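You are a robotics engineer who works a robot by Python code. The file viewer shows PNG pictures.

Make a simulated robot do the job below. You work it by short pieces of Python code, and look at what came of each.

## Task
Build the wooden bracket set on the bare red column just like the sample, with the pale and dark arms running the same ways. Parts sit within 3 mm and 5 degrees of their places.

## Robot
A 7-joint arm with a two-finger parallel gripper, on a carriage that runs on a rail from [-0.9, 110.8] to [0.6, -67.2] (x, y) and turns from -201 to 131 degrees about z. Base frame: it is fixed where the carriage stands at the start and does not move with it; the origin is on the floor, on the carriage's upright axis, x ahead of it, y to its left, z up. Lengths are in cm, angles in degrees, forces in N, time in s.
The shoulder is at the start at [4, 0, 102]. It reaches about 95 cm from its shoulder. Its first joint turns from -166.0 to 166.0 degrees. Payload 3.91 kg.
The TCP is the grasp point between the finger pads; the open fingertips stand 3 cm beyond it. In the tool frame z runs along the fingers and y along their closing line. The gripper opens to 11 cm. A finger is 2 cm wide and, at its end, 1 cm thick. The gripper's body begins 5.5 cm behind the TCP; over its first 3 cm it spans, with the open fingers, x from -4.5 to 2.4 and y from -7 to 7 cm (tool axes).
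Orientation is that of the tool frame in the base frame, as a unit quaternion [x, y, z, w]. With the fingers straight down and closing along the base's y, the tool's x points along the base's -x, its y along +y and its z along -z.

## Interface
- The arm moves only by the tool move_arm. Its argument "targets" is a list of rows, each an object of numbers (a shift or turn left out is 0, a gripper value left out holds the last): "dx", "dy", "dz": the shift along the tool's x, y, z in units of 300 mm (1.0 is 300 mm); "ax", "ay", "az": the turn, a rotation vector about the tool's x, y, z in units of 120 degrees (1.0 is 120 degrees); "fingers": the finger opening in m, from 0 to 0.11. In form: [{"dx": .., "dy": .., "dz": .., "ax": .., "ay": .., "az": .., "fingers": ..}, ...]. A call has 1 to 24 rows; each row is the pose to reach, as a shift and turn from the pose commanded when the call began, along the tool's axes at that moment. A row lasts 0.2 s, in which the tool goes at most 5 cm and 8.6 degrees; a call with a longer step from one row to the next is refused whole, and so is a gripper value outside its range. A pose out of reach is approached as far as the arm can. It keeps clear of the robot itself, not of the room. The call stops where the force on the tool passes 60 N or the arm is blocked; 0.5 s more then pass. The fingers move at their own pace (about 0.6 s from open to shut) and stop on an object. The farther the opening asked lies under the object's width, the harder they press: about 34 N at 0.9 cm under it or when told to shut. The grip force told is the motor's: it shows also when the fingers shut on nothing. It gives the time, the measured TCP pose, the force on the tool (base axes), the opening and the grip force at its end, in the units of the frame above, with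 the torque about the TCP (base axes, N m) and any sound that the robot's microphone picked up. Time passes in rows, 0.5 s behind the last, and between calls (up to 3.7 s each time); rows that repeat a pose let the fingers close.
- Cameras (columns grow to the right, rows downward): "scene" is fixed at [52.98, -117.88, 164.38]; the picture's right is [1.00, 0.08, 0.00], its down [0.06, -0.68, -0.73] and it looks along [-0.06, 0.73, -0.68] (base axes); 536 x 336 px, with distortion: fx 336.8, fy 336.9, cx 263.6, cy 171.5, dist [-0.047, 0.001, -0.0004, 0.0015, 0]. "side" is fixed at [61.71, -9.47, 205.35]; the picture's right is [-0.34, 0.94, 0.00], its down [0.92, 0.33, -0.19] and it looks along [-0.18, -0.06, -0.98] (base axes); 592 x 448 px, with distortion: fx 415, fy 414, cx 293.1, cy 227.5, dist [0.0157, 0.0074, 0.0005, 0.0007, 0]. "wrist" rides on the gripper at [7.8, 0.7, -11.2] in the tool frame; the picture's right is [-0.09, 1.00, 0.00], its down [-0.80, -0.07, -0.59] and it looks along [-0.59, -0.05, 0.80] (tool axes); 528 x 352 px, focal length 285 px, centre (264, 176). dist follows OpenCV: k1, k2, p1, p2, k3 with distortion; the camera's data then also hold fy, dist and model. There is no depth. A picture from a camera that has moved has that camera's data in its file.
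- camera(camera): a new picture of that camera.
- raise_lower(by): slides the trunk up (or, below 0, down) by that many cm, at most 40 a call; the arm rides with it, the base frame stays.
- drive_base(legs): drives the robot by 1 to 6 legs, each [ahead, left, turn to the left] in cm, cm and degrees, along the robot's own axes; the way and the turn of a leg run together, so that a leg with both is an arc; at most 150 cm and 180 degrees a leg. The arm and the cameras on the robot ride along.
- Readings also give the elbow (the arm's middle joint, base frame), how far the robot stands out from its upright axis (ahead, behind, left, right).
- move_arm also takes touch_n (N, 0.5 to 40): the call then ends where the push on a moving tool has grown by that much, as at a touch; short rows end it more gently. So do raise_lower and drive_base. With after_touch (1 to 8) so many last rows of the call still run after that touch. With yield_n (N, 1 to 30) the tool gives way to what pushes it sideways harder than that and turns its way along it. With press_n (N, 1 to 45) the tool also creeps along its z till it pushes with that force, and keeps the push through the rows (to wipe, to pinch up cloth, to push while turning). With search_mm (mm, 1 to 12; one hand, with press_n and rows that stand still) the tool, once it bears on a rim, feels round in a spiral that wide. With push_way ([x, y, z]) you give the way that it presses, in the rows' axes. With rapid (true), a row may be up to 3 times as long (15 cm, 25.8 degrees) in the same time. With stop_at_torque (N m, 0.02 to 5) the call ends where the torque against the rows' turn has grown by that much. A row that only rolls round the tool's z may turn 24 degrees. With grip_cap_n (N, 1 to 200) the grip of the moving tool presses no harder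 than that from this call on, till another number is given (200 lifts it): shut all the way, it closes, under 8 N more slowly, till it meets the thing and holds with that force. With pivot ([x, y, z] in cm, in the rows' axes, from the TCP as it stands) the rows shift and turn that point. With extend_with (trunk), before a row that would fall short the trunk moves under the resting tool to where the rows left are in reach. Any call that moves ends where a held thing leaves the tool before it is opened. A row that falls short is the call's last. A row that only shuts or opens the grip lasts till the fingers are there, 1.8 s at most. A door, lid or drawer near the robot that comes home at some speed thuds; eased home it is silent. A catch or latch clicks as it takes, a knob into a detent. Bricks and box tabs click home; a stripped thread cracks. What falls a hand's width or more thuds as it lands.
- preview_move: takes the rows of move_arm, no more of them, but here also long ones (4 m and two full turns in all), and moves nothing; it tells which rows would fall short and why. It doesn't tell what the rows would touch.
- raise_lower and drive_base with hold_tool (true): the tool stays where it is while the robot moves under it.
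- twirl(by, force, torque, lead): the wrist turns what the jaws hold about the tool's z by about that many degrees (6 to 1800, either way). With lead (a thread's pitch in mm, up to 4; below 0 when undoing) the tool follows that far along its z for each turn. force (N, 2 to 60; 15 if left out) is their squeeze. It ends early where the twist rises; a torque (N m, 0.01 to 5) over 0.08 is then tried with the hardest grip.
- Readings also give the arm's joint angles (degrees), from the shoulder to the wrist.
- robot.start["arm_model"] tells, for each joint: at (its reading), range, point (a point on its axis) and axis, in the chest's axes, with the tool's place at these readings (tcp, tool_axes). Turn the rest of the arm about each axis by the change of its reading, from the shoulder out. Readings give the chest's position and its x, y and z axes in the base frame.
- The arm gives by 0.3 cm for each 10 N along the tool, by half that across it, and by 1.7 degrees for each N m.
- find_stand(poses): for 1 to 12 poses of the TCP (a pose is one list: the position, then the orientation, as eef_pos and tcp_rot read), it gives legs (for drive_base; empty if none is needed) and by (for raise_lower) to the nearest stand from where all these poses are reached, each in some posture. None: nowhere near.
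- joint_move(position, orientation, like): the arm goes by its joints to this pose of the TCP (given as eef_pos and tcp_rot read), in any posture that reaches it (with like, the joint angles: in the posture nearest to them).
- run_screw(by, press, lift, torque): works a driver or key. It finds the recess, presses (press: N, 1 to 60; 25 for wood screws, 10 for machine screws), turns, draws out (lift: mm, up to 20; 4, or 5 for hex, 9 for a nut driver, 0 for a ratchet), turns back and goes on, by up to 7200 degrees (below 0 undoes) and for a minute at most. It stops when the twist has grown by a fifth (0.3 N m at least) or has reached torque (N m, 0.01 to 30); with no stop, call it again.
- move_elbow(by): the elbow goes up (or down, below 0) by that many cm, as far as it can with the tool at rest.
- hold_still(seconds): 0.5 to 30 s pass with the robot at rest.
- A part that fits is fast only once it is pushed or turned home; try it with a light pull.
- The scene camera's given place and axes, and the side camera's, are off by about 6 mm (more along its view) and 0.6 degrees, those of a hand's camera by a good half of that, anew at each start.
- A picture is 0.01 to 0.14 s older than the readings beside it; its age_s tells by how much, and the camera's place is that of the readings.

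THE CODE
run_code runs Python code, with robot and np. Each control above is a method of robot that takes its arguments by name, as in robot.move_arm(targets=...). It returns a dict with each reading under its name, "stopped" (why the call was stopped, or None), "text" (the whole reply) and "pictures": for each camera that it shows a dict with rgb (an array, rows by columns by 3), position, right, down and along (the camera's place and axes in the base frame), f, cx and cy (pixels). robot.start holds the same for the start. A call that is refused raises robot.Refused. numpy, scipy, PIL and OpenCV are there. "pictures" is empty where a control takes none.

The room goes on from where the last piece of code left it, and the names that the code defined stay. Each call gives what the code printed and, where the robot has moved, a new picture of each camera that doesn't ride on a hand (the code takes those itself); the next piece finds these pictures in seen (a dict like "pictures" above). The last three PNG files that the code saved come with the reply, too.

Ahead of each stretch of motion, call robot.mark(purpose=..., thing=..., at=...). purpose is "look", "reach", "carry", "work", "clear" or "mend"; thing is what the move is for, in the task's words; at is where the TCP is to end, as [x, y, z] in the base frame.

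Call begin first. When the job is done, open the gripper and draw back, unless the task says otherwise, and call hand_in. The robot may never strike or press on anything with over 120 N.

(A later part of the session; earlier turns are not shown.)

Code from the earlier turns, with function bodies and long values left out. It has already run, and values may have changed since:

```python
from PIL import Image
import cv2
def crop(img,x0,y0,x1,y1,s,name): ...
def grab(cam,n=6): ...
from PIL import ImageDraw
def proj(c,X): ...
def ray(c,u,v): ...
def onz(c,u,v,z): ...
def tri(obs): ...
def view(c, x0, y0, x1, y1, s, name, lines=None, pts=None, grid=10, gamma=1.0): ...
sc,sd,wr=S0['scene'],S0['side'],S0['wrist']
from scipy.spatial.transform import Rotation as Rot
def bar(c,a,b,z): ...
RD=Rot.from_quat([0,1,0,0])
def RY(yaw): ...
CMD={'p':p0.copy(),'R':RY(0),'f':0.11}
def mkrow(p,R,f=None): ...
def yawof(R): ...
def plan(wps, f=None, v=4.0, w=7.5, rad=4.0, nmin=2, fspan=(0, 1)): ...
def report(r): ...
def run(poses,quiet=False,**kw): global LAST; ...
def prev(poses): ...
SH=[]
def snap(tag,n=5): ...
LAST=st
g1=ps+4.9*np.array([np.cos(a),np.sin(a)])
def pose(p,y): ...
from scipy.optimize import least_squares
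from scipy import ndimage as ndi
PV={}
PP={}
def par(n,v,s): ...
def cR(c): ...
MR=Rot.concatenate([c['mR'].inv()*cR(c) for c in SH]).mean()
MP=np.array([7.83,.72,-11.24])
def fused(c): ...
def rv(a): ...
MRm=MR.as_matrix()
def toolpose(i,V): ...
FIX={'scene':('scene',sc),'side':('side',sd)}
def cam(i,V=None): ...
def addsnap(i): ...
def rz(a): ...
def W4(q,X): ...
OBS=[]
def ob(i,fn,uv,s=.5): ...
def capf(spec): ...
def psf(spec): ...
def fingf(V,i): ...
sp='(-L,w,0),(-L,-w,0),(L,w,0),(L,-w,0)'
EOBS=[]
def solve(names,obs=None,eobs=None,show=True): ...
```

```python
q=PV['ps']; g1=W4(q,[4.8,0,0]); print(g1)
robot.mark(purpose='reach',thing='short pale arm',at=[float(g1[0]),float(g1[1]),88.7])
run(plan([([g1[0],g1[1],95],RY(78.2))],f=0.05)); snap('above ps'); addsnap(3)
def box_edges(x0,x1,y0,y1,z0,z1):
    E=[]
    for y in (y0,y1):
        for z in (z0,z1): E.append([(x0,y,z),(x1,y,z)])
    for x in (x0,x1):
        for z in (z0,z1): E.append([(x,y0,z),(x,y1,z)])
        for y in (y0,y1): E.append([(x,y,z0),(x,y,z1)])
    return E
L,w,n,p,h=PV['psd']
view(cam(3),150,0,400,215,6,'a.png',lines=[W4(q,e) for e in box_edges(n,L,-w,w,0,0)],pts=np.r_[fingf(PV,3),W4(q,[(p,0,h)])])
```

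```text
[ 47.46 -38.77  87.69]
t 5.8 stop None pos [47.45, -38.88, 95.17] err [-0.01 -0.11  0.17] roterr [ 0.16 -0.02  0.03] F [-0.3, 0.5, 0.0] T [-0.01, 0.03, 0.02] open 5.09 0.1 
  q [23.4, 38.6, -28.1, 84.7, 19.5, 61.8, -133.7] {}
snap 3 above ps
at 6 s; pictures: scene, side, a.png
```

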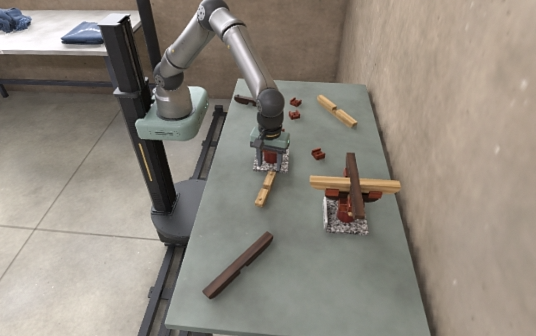

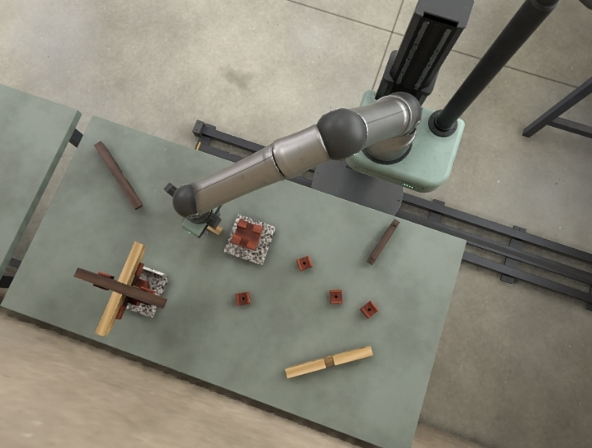

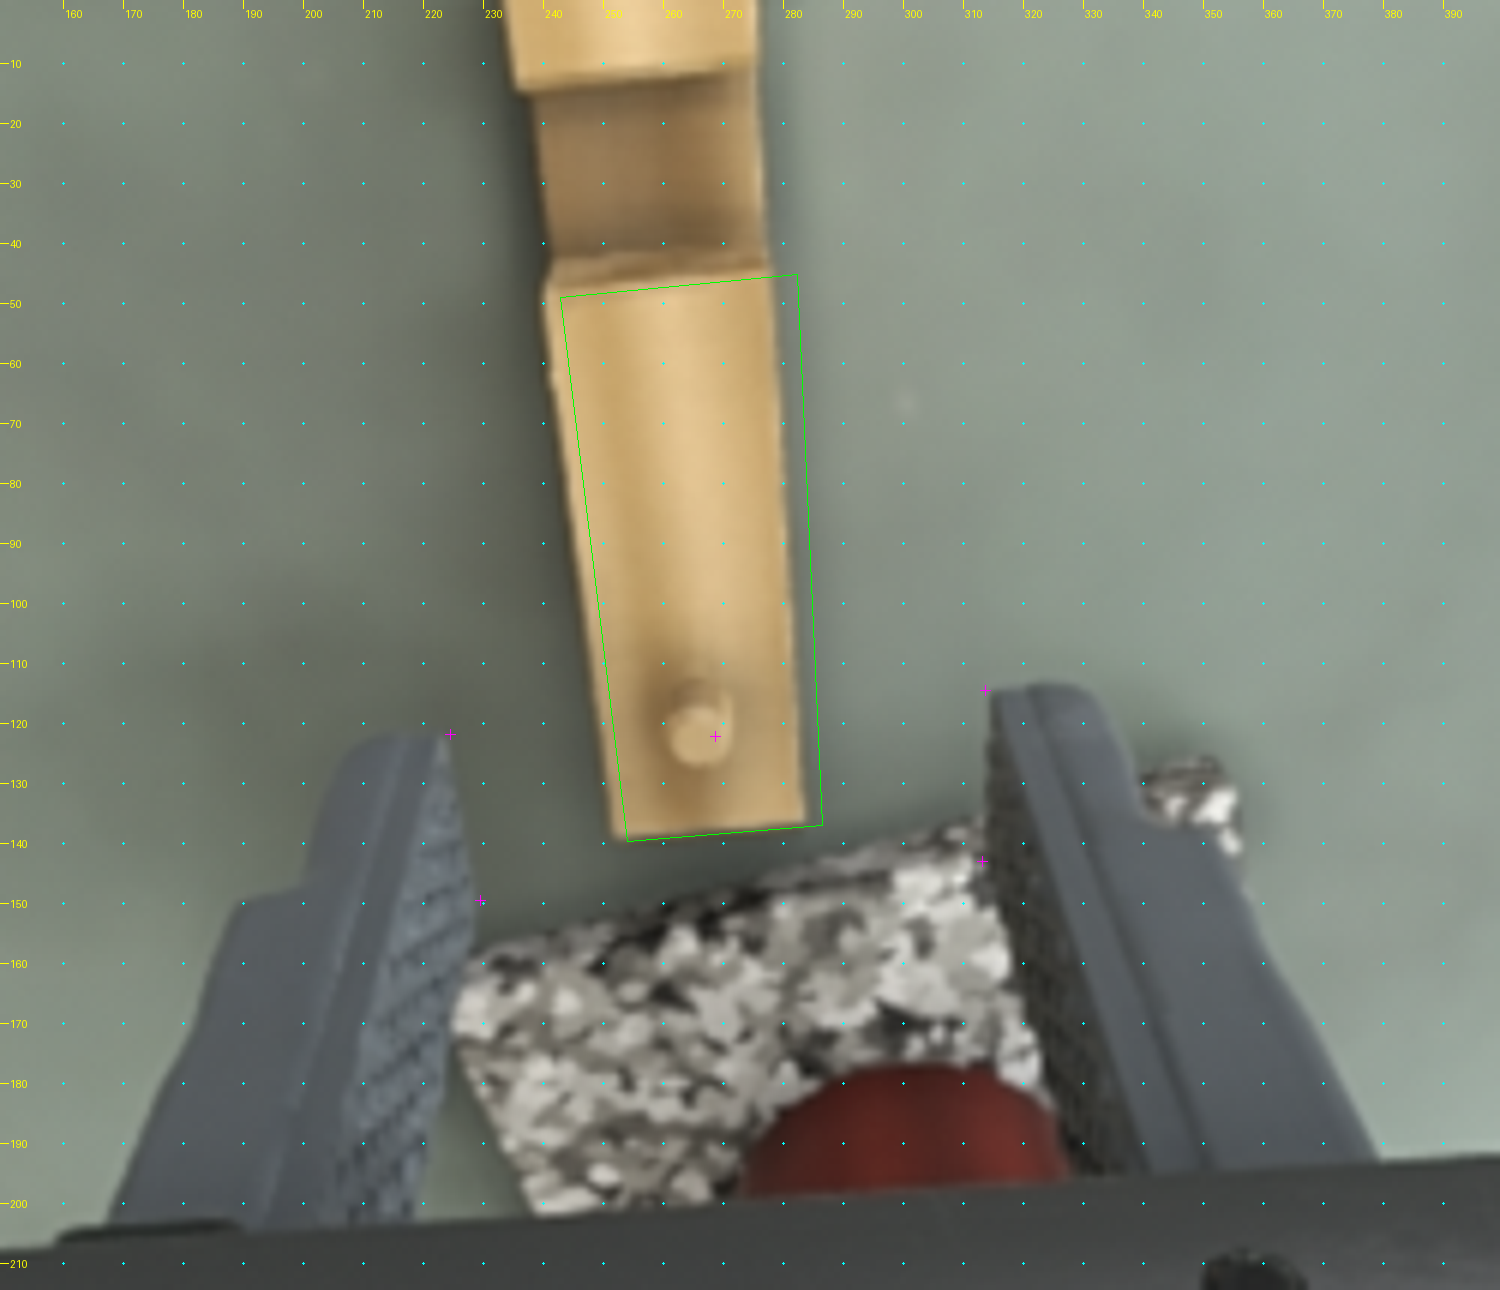

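```python
ob(3,psf('(L,-w,0),(L,w,0),(p,0,h),(n,-w,0),(n,w,0),(-n,-w,0),(-n,w,0)'),[(251.6,139),(283.7,136.4),(266,122),(240,47.8),(278.2,44.6),(235.3,14.8),(276,11)])
ob(3,fingf,[(223.5,121.8),(229,149.7),(314,114.3),(313.3,143)])
solve(['mount','scene','side','s0','s1','s2','s3','cap','capd','ps','psd','fing'],show=False)
# ---- edge machinery
MOD={}
def cap_model(V):
    H,a,b,d,h=V['capd']; E=[];B=[(-H,H,-H,H,-h,-d)]
    for sx in(-1,1):
        for sy in(-1,1):
            E+=[[(sx*a,sy*b,0),(sx*H,sy*b,0)],[(sx*a,sy*H,0),(sx*H,sy*H,0)],[(sx*a,sy*b,0),(sx*a,sy*H,0)],[(sx*H,sy*b,0),(sx*H,sy*H,0)],[(sx*H,sy*H,0),(sx*H,sy*H,-h)]]
            B.append((*sorted([sx*a,sx*H]),*sorted([sy*b,sy*H]),-d-.2,0))
        E+=[[(sx*H,-H,-h),(sx*H,H,-h)],[(-H,sx*H,-h),(H,sx*H,-h)],[(sx*H,-b,-d),(sx*H,b,-d)],[(-a,sx*H,-d),(a,sx*H,-d)]]
    return np.array(E),B
def arm_model(dn,hn,up):
    def f(V):
        L,w,n=V[dn][:3]; h=V[hn][0]; E=[]; c=L-3.2
        for s in(-1,1):
            E.append([(s*L,-w,0),(s*L,w,0)])
            if up:
                E.append([(s*n,-w,0),(s*n,w,0)]); E.append([(-c,s*w,-h),(c,s*w,-h)])
                for t in(-1,1): E.append([(t*n,s*w,0),(t*L,s*w,0)])
            else:
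                E.append([(-L,s*w,0),(L,s*w,0)]); E.append([(-n,s*w,-h/2),(n,s*w,-h/2)])
                for t in(-1,1): E+=[[(t*(n+.2),s*w,-h),(t*c,s*w,-h)],[(t*n,s*w,-h+.2),(t*n,s*w,-h/2)]]
        B=[(n,L,-w,w,-h*.4,0),(-L,-n,-w,w,-h*.4,0),(n,c+1,-w,w,-h,0),(-c-1,-n,-w,w,-h,0),(-c,c,-w,w,*((-h,-h/2) if up else (-h/2,0)))]
        return np.array(E),B
    return f
par('psh',2.7,.5)
def world4(n): return lambda V,i:(V[n][:3],rz(V[n][3]))
MOD['cap']=(cap_model,world4('cap')); MOD['ps']=(arm_model('psd','psh',True),world4('ps'))
def fing_model(i):
    def f(V):
        w,z,e=V['fing']; o=SH[i]['open']/2+e; E=[];B=[]
        for s in(-1,1):
            E+=[[(w,s*o,z),(-w,s*o,z)],[(-w,s*o,z),(-w,s*o,z-4)],[(w,s*o,z),(w,s*o,z-4)]]
            B+=[(-w,w,*sorted([s*o,s*(o+1.1)]),-6,z),(-1.25,1.25,*sorted([s*(o+.4),s*(o+1.9)]),-6,z-2),(-1.05,1.05,*sorted([s*(o+.3),s*(o+1.2)]),-6,z+.1)]
        return np.array(E),B
    return f
def hidden(o,X,B,eps=.03):
    d=X-o; d=np.where(np.abs(d)<1e-9,1e-9,d); hid=np.zeros(len(X),bool)
    for b in B:
        lo=np.array(b[0::2])+eps;hi=np.array(b[1::2])-eps
        t0=(lo-o)/d;t1=(hi-o)/d; tn=np.minimum(t0,t1).max(1);tf=np.maximum(t0,t1).min(1)
        hid|=(tn<tf)&(tn<1)&(tf>0)
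    return hid
def getmod(n,i): return (fing_model(i),lambda V,i:toolpose(i,V)) if n=='fing' else MOD[n]
def samples(i,n,occ=(),step=2.5,marg=2.0):
    c=cam(i); mf,pf=getmod(n,i); E,B=mf(PV); p,R=pf(PV,i); Ew=E@R.T+p
    a=proj(c,Ew[:,0]);b=proj(c,Ew[:,1]); ln=np.linalg.norm(b-a,axis=1); K=[];T=[]
    for k in range(len(E)):
        if ln[k]<2*marg+.5: continue
        m=int(min(150,(ln[k]-2*marg)/step))+1; t=np.linspace(marg/ln[k],1-marg/ln[k],m) if m>1 else [.5]
        K+=[k]*m;T+=list(t)
    K=np.array(K,int);T=np.array(T)[:,None]; X=Ew[K,0]*(1-T)+Ew[K,1]*T; uv=proj(c,X)
    tg=proj(c,X+.001*(Ew[K,1]-Ew[K,0]))-uv; tg/=np.linalg.norm(tg,axis=1)[:,None]
    Hh,Ww=c['rgb'].shape[:2]
    ok=(uv[:,0]>3)&(uv[:,0]<Ww-4)&(uv[:,1]>3)&(uv[:,1]<Hh-4)&((X-c['position'])@c['along']>1)
    oc=[n]+[o for o in occ if o!=n]
    if not isinstance(i,str):
        ok&=uv[:,1]<214-uv[:,0]*.0635
        if n!='fing': oc.append('fing')
    for o in oc:
        m2,p2=getmod(o,i); pp,RR=p2(PV,i); ok&=~hidden((c['position']-pp)@RR,(X-pp)@RR,m2(PV)[1],.015 if o==n else -.1)
    return c,K[ok],T[ok],uv[ok],tg[ok]
def measure(i,n,occ=(),rng=2.0,thr=7,s=.6,sep=2.2,only=None):
    c,K,T,uv,tg=samples(i,n,occ)
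    if len(K)==0: return None
    nn=np.stack([-tg[:,1],tg[:,0]],1); ts=np.arange(-rng-.5,rng+.51,.125)
    src=SH[i] if not isinstance(i,str) else FIX[i][1]
    if 'spl' not in src: src['spl']=[ndi.spline_filter(src['rgb'][...,k].astype(float)) for k in range(3)]
    pr=0
    for o in(-1,0,1):
        q=uv[:,None]+o*tg[:,None]+ts[None,:,None]*nn[:,None]
        pr=pr+np.stack([ndi.map_coordinates(src['spl'][k],[q[...,1],q[...,0]],order=3,prefilter=False,mode='nearest') for k in range(3)],-1)/3
    g=np.linalg.norm(pr[:,8:]-pr[:,:-8],axis=-1); tt=ts[4:-4]; j=g.argmax(1); gm=g.max(1)
    ok=(j>0)&(j<len(tt)-1)&(gm>thr)
    D=uv[:,None]-uv[None]; near=(np.abs((D*nn[:,None]).sum(-1))<sep)&(np.abs((D*tg[:,None]).sum(-1))<1.6)&(K[:,None]!=K[None])&(np.abs(tg@tg.T)>.8)
    ok&=~near.any(1)
    if only is not None: ok&=np.isin(K,only)
    if ok.sum()==0: return None
    m=(uv+tt[j][:,None]*nn)[ok];K=K[ok];T=T[ok]; mf,pf=getmod(n,i)
    def fn(V,i):
        E=mf(V)[0];p,R=pf(V,i); return (E[K,0]*(1-T)+E[K,1]*T)@R.T+p
    return (i,fn,m,nn[ok],s*np.sqrt(1+(20/gm[ok])**2))
def overlay(i,names,box,s,name,eobs=None,gamma=.8,pts=None):
    c=cam(i); view(c,*box,s,name,gamma=gamma,pts=pts); im=Image.open(name); d=ImageDraw.Draw(im)
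    Tt=lambda u,v:((u-box[0]+.5)*s,(v-box[1]+.5)*s)
    for n in names:
        for u in samples(i,n,names,step=1,marg=.01)[3]:
            X,Y=Tt(*u); d.ellipse([X-1,Y-1,X+1,Y+1],fill=(0,255,0))
    for e in eobs or []:
        if e[0]==i:
            for u in e[2]:
                X,Y=Tt(*u); d.ellipse([X-1.5,Y-1.5,X+1.5,Y+1.5],fill=(0,0,255))
    im.save(name)
PAIRS=[(i,n,('cap','ps')) for i in [0,1,2,3,'scene','side'] for n in ['cap','ps']]+[(i,'fing',()) for i in range(4)]
def meas_all(pairs,**k): return [e for e in (measure(i,n,o,**k) for i,n,o in pairs) if e is not None]
OBS=[(i,f,u,1.2) for i,f,u,s in OBS]
for it in range(2):
    EOBS=meas_all(PAIRS,rng=1.5)
    solve(['mount','scene','side','s0','s1','s2','s3','cap','capd','ps','psd','psh','fing'],show=it==1)
overlay(1,['cap','ps','fing'],(120,5,400,200),5.5,'a.png',EOBS); overlay(2,['cap','ps','fing'],(180,0,360,200),7,'b.png',EOBS)
```

```text
cost 179.9 n 1364
  mount [ 0.24 -0.32 -0.85  0.26 -0.15  0.14] +- [0.03 0.03 0.09 0.07 0.12 0.09]
  scene [-0.11 -0.13 -0.3  -0.15 -0.11  0.64] +- [0.61 0.48 0.67 0.31 0.39 0.26]
  side [ 0.09  0.12  0.   -0.    0.07 -0.01] +- [0.62 0.56 0.6  0.29 0.33 0.24]
  s0 [ 0.01  0.02  0.04 -0.01 -0.04  0.03] +- [0.05 0.05 0.05 0.08 0.09 0.08]
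  s1 [ 0.03  0.01 -0.   -0.01 -0.02  0.06] +- [0.05 0.05 0.05 0.08 0.08 0.07]
  s2 [ 0.02 -0.07 -0.01 -0.06  0.   -0.01] +- [0.04 0.04 0.05 0.09 0.09 0.09]
  s3 [-0.06  0.04 -0.02 -0.    0.02 -0.07] +- [0.04 0.04 0.05 0.1  0.1  0.09]
  cap [ 47.21 -27.83  94.5    0.37] +- [0.05 0.06 0.12 0.18]
  capd [3.39 1.26 0.94 1.15 2.69] +- [0.01 0.02 0.01 0.03 0.04]
  ps [ 46.6  -43.67  87.83  78.2 ] +- [0.05 0.05 0.14 0.13]
  psd [7.55 1.22 0.93 5.83 0.74] +- [0.03 0.01 0.01 0.07 0.16]
  psh [2.96] +- [0.05]
  fing [0.98 3.04 0.07] +- [0.01 0.08 0.01]
at 6 s; pictures: a.png, b.png
```

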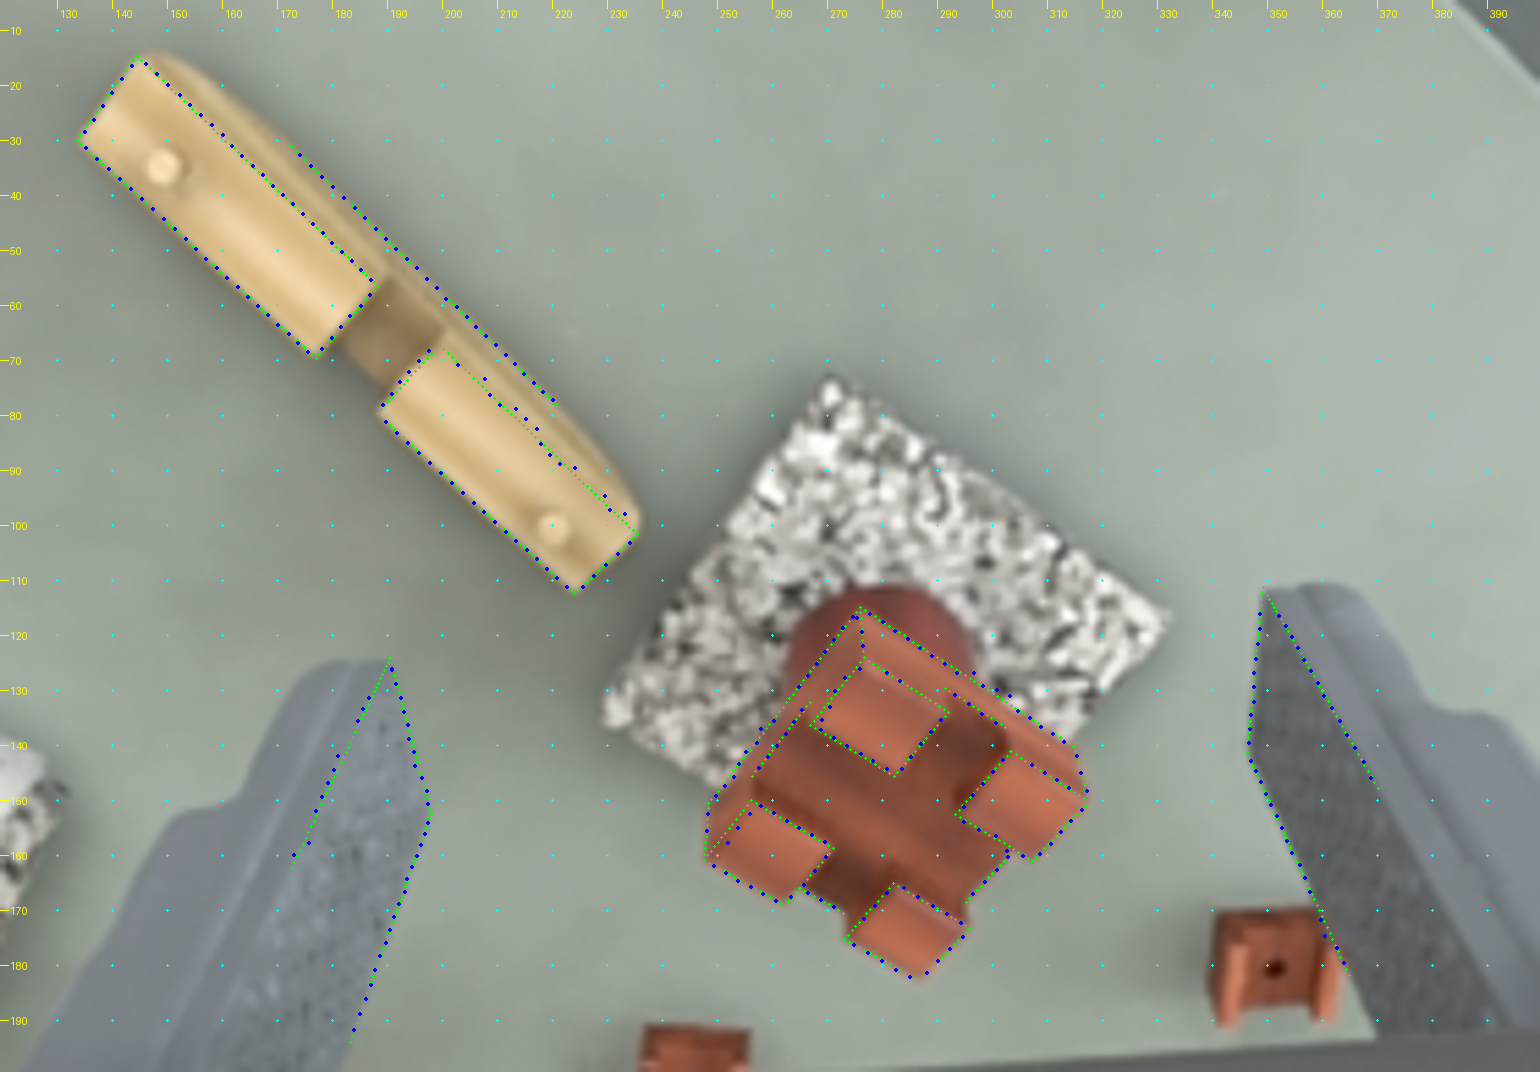

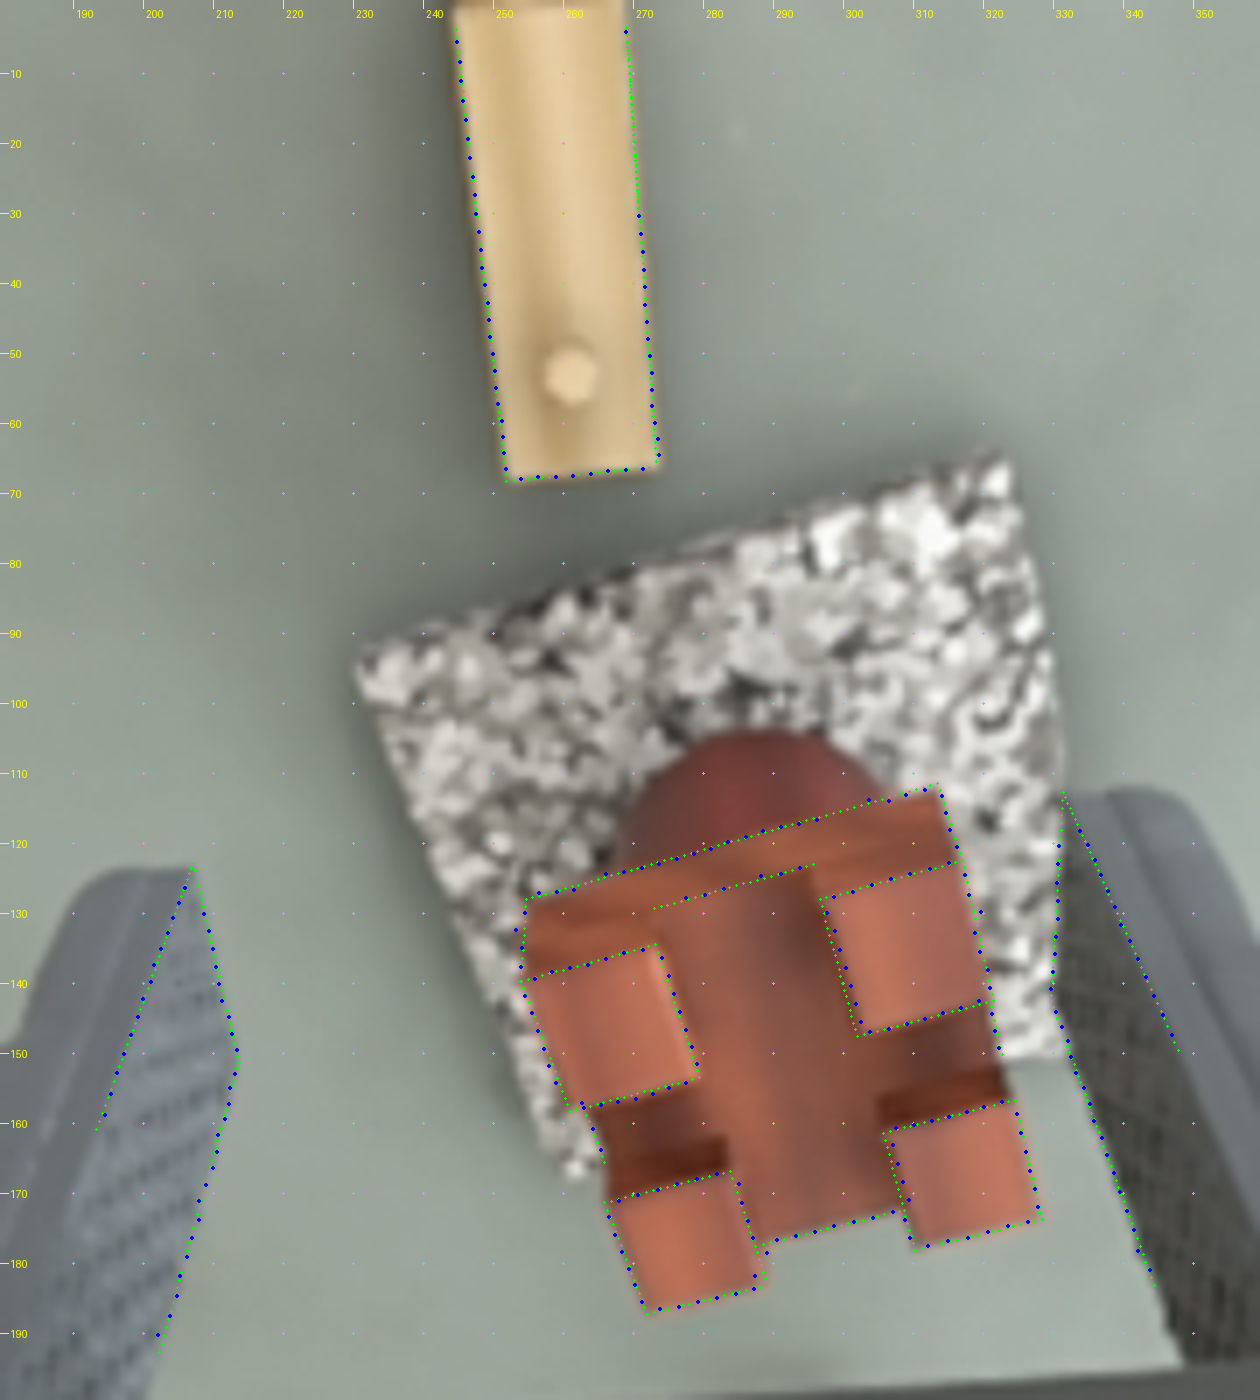

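```python
q=PV['ps']; g=W4(q,[2.1,0,-1.45+3.04]); print(g)
robot.mark(purpose='reach',thing='short pale arm',at=list(map(float,g)))
run(plan([(g+[0,0,2.5],RY(q[3])),(g,RY(q[3]))],f=0.04,v=2.5,rad=2))
def shut(f=0.0,**k):
    return run([(CMD['p'],CMD['R'],f)],**k)
shut(0.0,grip_cap_n=30)
snap('ps gripped'); addsnap(4)
overlay(4,['ps','fing'],(150,0,400,215),6,'a.png')
```

```text
[ 47.03 -41.62  89.42]
t 7.2 stop None pos [47.07, -41.68, 89.32] err [ 0.04 -0.06 -0.1 ] roterr [0.34 0.13 0.03] F [0.5, -0.8, 0.1] T [-0.01, 0.01, -0.01] open 4.01 0.0 
  q [27.8, 44.9, -25.6, 82.7, 21.2, 57.5, -136.5] {}
t 7.9 stop None pos [47.07, -41.68, 89.31] err [ 0.04 -0.06 -0.11] roterr [0.34 0.13 0.03] F [0.0, 0.2, 0.2] T [0.03, -0.01, -0.04] open 2.3 29.2 
  q [27.8, 44.9, -25.6, 82.7, 21.2, 57.4, -136.6] {}
snap 4 ps gripped
at 8 s; pictures: scene, side, a.png
```

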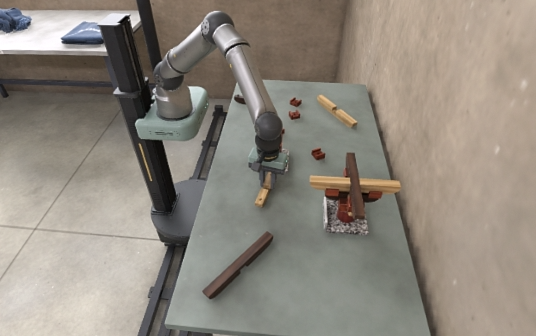

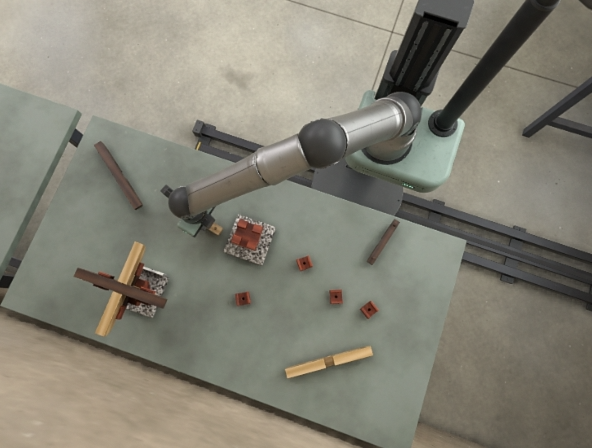

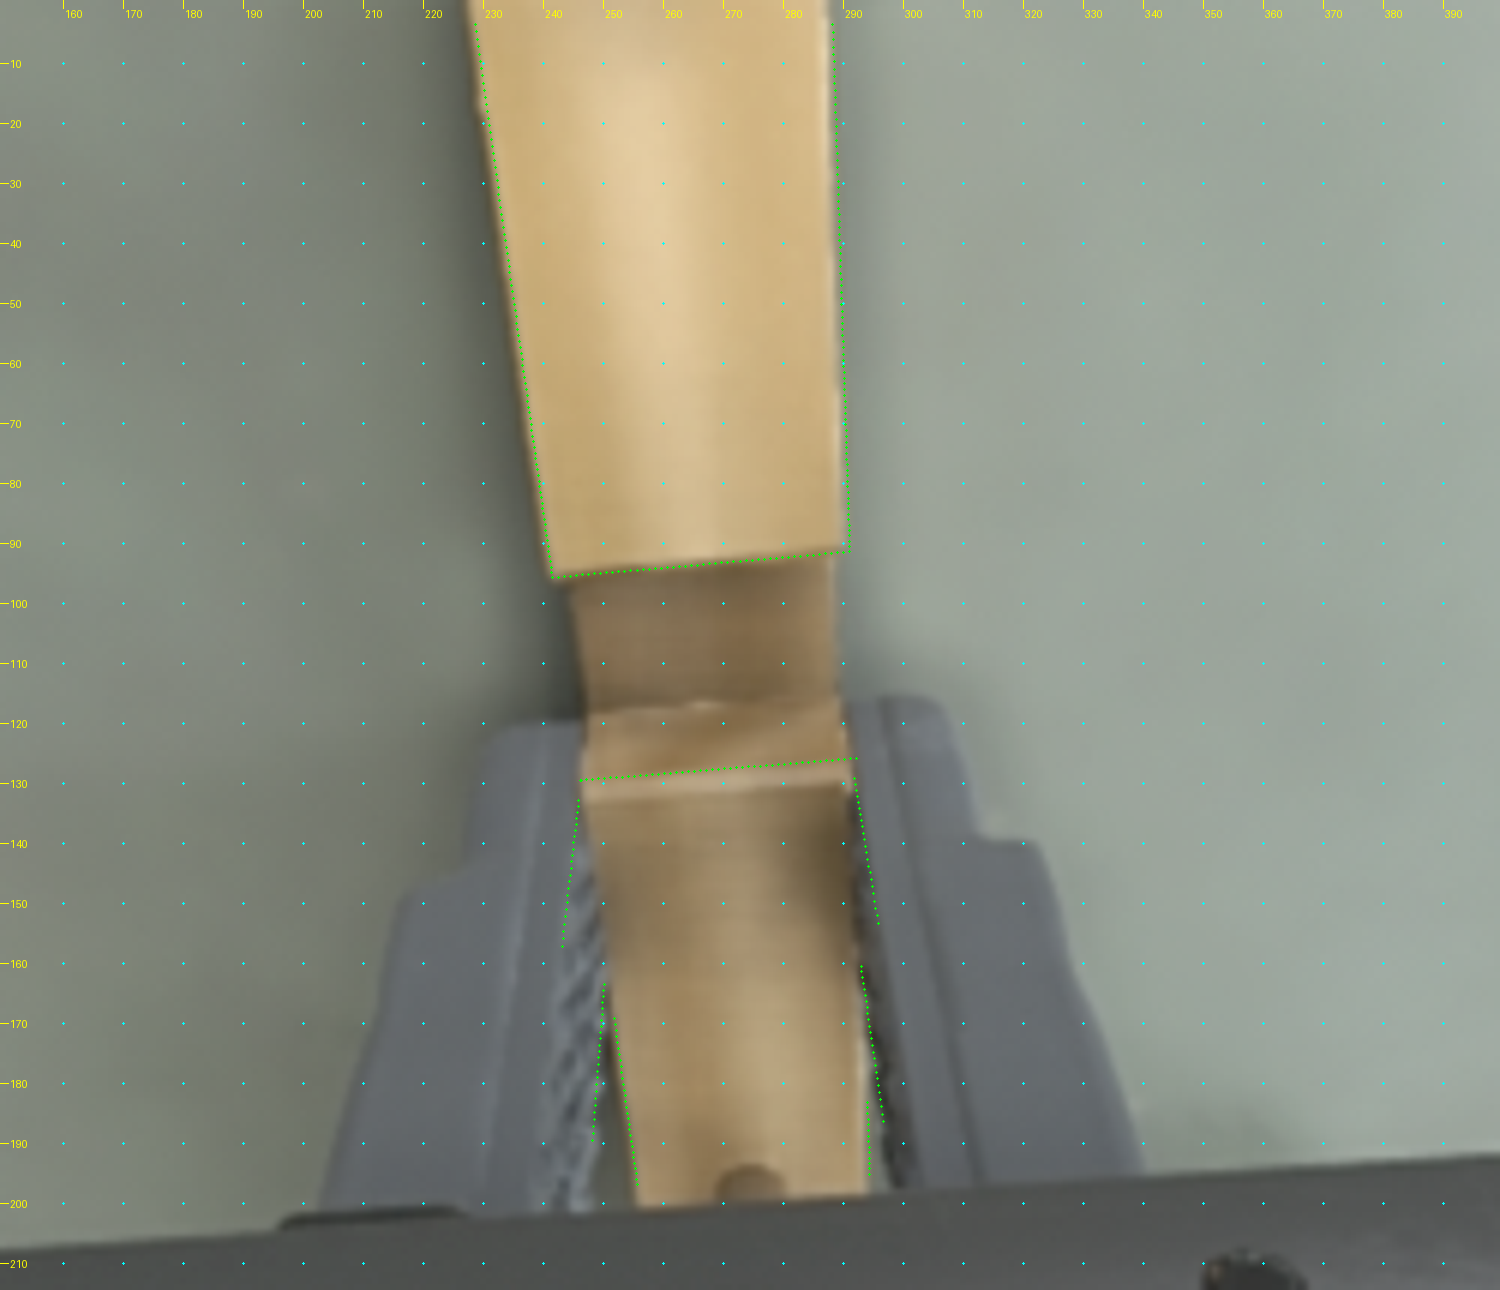

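```python
cq=PV['cap']; t=W4(cq,[0,2.1,0]); y=cq[3]+90
robot.mark(purpose='carry',thing='short pale arm',at=[float(t[0]),float(t[1]),97.9])
p=CMD['p'].copy()
run(plan([([p[0],p[1],101.3],RY(80)),([t[0],t[1],101.3],RY(y)),([t[0],t[1],99.7],RY(y))],v=3.5,rad=5))
snap('ps hover'); addsnap(5)
def arm_model(dn,hn,up):
    def f(V):
        L,w,n=V[dn][:3]; h=V[hn][0]; E=[]; c=L-3.2
        for s in(-1,1):
            E.append([(s*L,-w,0),(s*L,w,0)])
            if up:
                E.append([(s*n,-w,-.15),(s*n,w,-.15)]); E.append([(-c,s*w,-h),(c,s*w,-h)]); E.append([(-n,s*w,-h/2),(n,s*w,-h/2)]); E.append([(s*n,-w,-h/2),(s*n,w,-h/2)])
                for t in(-1,1): E.append([(t*(n+.15),s*w,0),(t*L,s*w,0)])
            else:
                E.append([(-L,s*w,0),(L,s*w,0)]); E.append([(-n,s*w,-h/2),(n,s*w,-h/2)])
                for t in(-1,1): E+=[[(t*(n+.2),s*w,-h),(t*c,s*w,-h)],[(t*n,s*w,-h+.2),(t*n,s*w,-h/2)]]
        m=n+.15 if up else n
        B=[(m,L,-w,w,-h*.4,0),(-L,-m,-w,w,-h*.4,0),(n,c+1,-w,w,-h,-.15),(-c-1,-n,-w,w,-h,-.15),(-c,c,-w,w,*((-h,-h/2) if up else (-h/2,0)))]
        return np.array(E),B
    return f
MOD['ps']=(arm_model('psd','psh',True),world4('ps'))
RDm=RD.as_matrix()
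def inhand(n):
    # part pose in the hand: offset and turn in the upright hand frame (x away from the camera, z up)
    def f(V,i):
        tp,tR=toolpose(i,V); U=tR@RDm.T; return tp+U@V[n][:3],U@rv(V[n][3:])
    return f
par('psH',[-2.1,0,-1.5,0,0,0],[.3,.03,.15,.3,.5,.5]); MOD['psH']=(MOD['ps'][0],inhand('psH'))
overlay(5,['cap','psH','fing'],(150,0,400,215),6,'a.png')
```

```text
t 10.4 stop None pos [47.2, -25.59, 99.6] err [ 0.    0.14 -0.1 ] roterr [-0.08  0.08 -0.05] F [0.4, 1.0, -1.2] T [0.0, 0.02, -0.02] open 2.29 29.3 
  q [9.9, 23.7, -26.6, 100.0, 12.0, 59.0, -131.0] {}
snap 5 ps hover
at 10 s; pictures: scene, side, a.png
```

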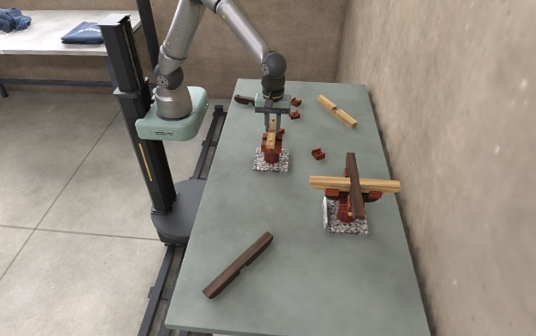

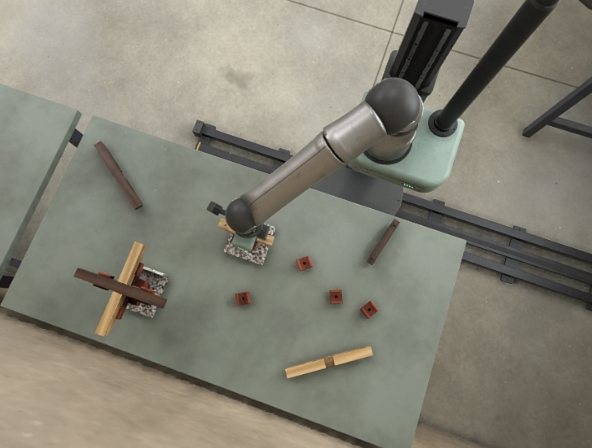

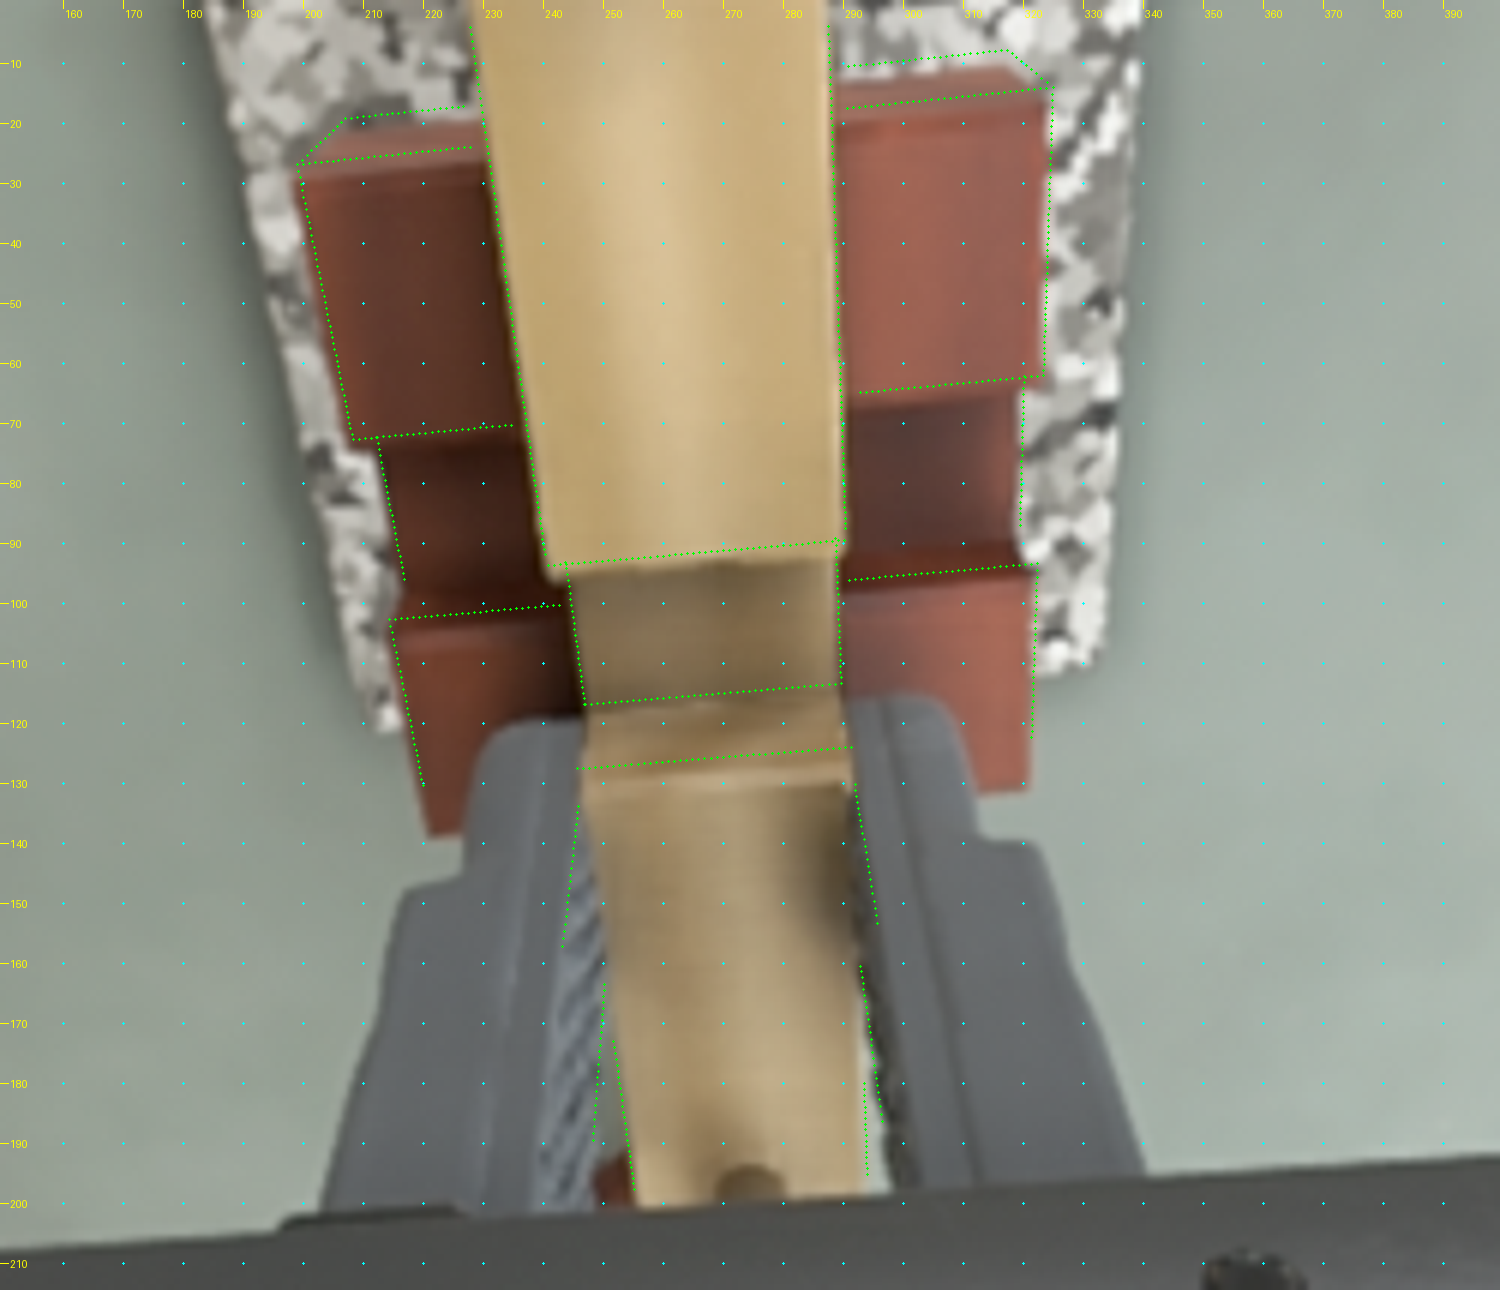

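```python
def cap_model(V):
    H,a,b,d,h=V['capd']; E=[];B=[(-H,H,-H,H,-h,-d)]; c=.15
    for sx in(-1,1):
        for sy in(-1,1):
            E+=[[(sx*a,sy*b,-c),(sx*H,sy*b,-c)],[(sx*(a+c),sy*H,0),(sx*H,sy*H,0)],[(sx*a,sy*b,-c),(sx*a,sy*H,-c)],[(sx*H,sy*(b+c),0),(sx*H,sy*H,0)],[(sx*H,sy*H,0),(sx*H,sy*H,-h)]]
            B.append((*sorted([sx*a,sx*H]),*sorted([sy*b,sy*H]),-d-.2,-c)); B.append((*sorted([sx*(a+c),sx*H]),*sorted([sy*(b+c),sy*H]),-d-.2,0))
        E+=[[(sx*H,-H,-h),(sx*H,H,-h)],[(-H,sx*H,-h),(H,sx*H,-h)],[(sx*H,-b,-d),(sx*H,b,-d)],[(-a,sx*H,-d),(a,sx*H,-d)]]
    return np.array(E),B
MOD['cap']=(cap_model,world4('cap'))
def quick(pairs,names,rngs=(4,2.5,1.5),obs=(),show=True):
    for k,r in enumerate(rngs):
        e=meas_all(pairs,rng=r,sep=min(r+.7,3.5)); solve(names,obs=list(obs),eobs=e,show=show and k==len(rngs)-1)
    return e
p5=[(5,'cap',('psH',)),(5,'psH',())]
quick(p5,['s5','psH'])
PAIRS+=p5+[(4,'psH',()),(4,'ps',())]
for it in range(2):
    EOBS=meas_all(PAIRS,rng=1.5)
    solve(['mount','scene','side','s0','s1','s2','s3','s4','s5','cap','capd','ps','psd','psh','fing','psH'],show=it==1)
def rel(a,b,i,off=0):
    pa,Ra=MOD[a][1](PV,i);pb,Rb=MOD[b][1](PV,i)
    d=pa-pb; r=np.degrees(Rot.from_matrix(Ra@(Rb@rz(off)).T).as_rotvec()); print(a,'-',b,d,r); return d,r
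rel('psH','cap',5,90)
overlay(5,['cap','psH','fing'],(150,0,400,215),6,'a.png',EOBS)
for i in range(6):
    tp,tR=toolpose(i,PV); c=SH[i]; print(i,tp-c['cp'],c['mp']-c['cp'],c['position']-c['fR'].apply(MP)-c['cp'],np.degrees((Rot.from_matrix(tR)*c['cR'].inv()).as_rotvec()))
```

```text
cost 81.7 n 332
  s5 [-0.05 -0.11 -0.15  0.   -0.01 -0.02] +- [0.01 0.01 0.02 0.09 0.1  0.07]
  psH [-1.97 -0.   -1.54 -0.09 -0.06  0.05] +- [0.02 0.01 0.03 0.24 0.34 0.09]
cost 305.2 n 2058
  mount [ 0.26 -0.32 -0.85  0.23 -0.21  0.13] +- [0.03 0.02 0.08 0.07 0.09 0.08]
  scene [-0.07 -0.26 -0.23 -0.11 -0.11  0.64] +- [0.61 0.48 0.67 0.31 0.39 0.25]
  side [ 0.13  0.2   0.07 -0.01  0.07 -0.02] +- [0.62 0.56 0.59 0.29 0.32 0.23]
  s0 [ 0.01  0.03  0.04  0.03 -0.02  0.03] +- [0.05 0.05 0.05 0.08 0.08 0.08]
  s1 [ 0.02  0.01  0.02  0.01 -0.02  0.09] +- [0.04 0.04 0.04 0.08 0.08 0.07]
  s2 [ 0.03 -0.05  0.01 -0.03 -0.03 -0.01] +- [0.04 0.04 0.05 0.09 0.09 0.08]
  s3 [-0.03  0.06  0.    0.03  0.01 -0.06] +- [0.03 0.03 0.04 0.1  0.1  0.08]
  s4 [-0.01  0.    0.01 -0.02  0.   -0.03] +- [0.03 0.04 0.05 0.1  0.1  0.08]
  s5 [-0.03 -0.05 -0.08 -0.03 -0.01 -0.01] +- [0.04 0.04 0.04 0.09 0.1  0.09]
  cap [ 47.24 -27.77  94.56   0.4 ] +- [0.03 0.05 0.09 0.13]
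  capd [3.39 1.27 0.97 1.22 2.75] +- [0.01 0.01 0.01 0.03 0.04]
  ps [ 46.63 -43.62  87.85  78.2 ] +- [0.04 0.04 0.1  0.11]
  psd [7.54 1.21 0.96 5.83 0.7 ] +- [0.02 0.   0.01 0.07 0.16]
  psh [3.07] +- [0.04]
  fing [0.98 3.04 0.07] +- [0.01 0.07 0.01]
  psH [-2.   -0.   -1.5  -0.09  0.05  0.04] +- [0.03 0.01 0.09 0.22 0.29 0.1 ]
psH - cap [-0.05  0.16  3.48] [-0.09 -0.1  -0.09]
0 [-0.06  0.06  0.09] [0. 0. 0.] [-0.15  0.07  0.11] [ 0.04 -0.04  0.  ]
1 [-0.16  0.04 -0.01] [-0.19  0.01 -0.08] [-0.18  0.05  0.03] [ 0.31 -0.21  0.11]
2 [-0.08  0.16 -0.04] [-0.12  0.2  -0.17] [-0.1   0.23  0.12] [-0.02 -0.13 -0.11]
3 [-0.15 -0.07  0.15] [-0.01 -0.11  0.17] [-0.25 -0.14  0.11] [ 0.18  0.03 -0.1 ]
4 [ 0.01 -0.06 -0.04] [ 0.04 -0.06 -0.11] [ 0.   -0.07  0.03] [ 0.21  0.11 -0.03]
5 [-0.02  0.12 -0.17] [ 0.    0.14 -0.1 ] [ 0.02  0.23 -0.08] [-0.05 -0.   -0.1 ]
at 10 s; pictures: a.png
```

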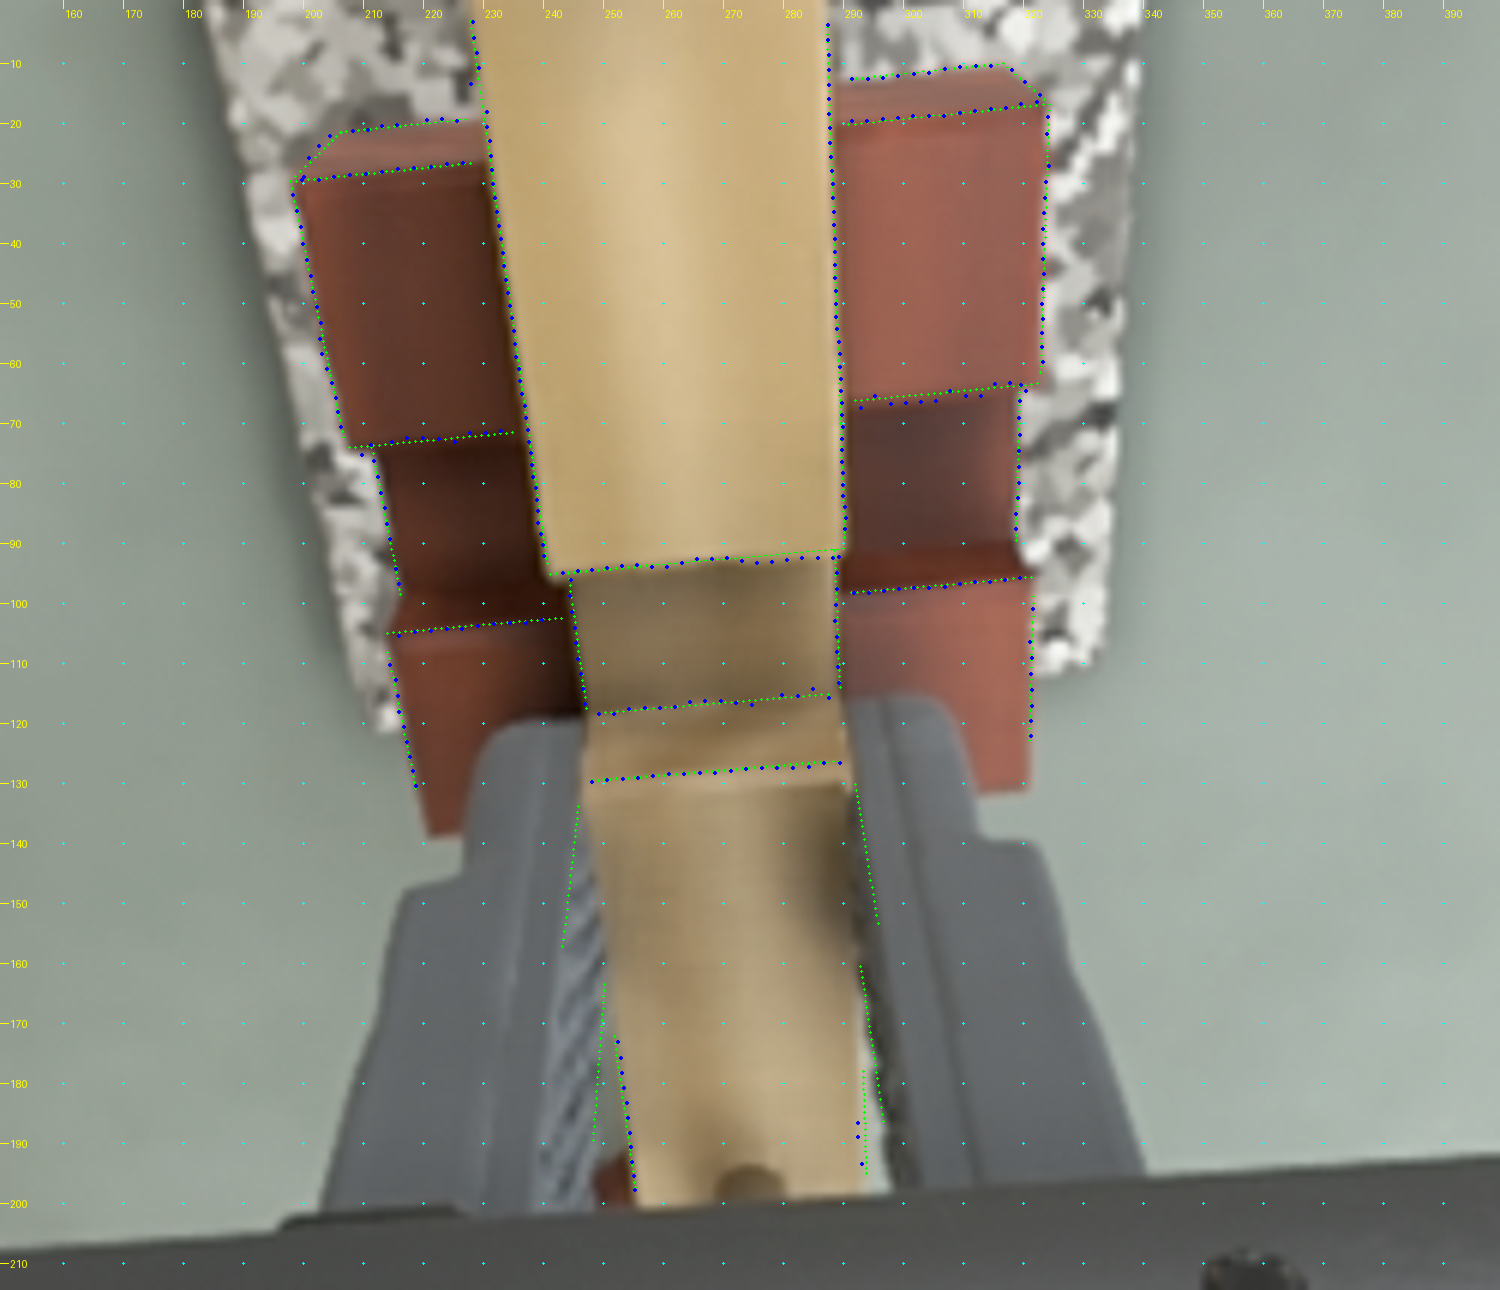

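```python
def line(p,R=None,n=3,f=None):
    R=R or CMD['R']; a=(R*CMD['R'].inv()).as_rotvec(); p=np.array(p,float)
    return [(CMD['p']+(p-CMD['p'])*(k+1)/n,Rot.from_rotvec(a*(k+1)/n)*CMD['R'],f) for k in range(n)]
p=CMD['p']+[.05,-.16,0]; R=RY(90.45)
run([(p+[0,0,-.2],R,None),(p+[0,0,-.5],R,None),(p+[0,0,-.85],R,None),(p+[0,0,-1.2],R,None)],touch_n=5)
def look(tag):
    snap(tag); i=len(SH)-1; addsnap(i); return i
i=look('ps in slot')
e=quick([(i,'cap',('psH',))],['s%d'%i]); rel('psH','cap',i,90)
overlay(i,['cap','psH','fing'],(150,0,400,215),6,'a.png',e)
```

```text
t 11.5 stop None pos [47.22, -25.7, 98.52] err [-0.03  0.19  0.02] roterr [-0.08  0.08 -0.13] F [0.4, -0.8, 0.2] T [-0.01, 0.02, -0.01] open 2.29 28.8 
  q [10.2, 24.5, -26.2, 100.7, 12.4, 57.6, -131.3] {}
snap 6 ps in slot
cost 39.0 n 170
  s6 [-0.01  0.02 -0.07 -0.04  0.   -0.05] +- [0.01 0.01 0.02 0.09 0.1  0.07]
psH - cap [0.   0.13 2.38] [-0.12 -0.08 -0.07]
at 12 s; pictures: scene, side, a.png
```

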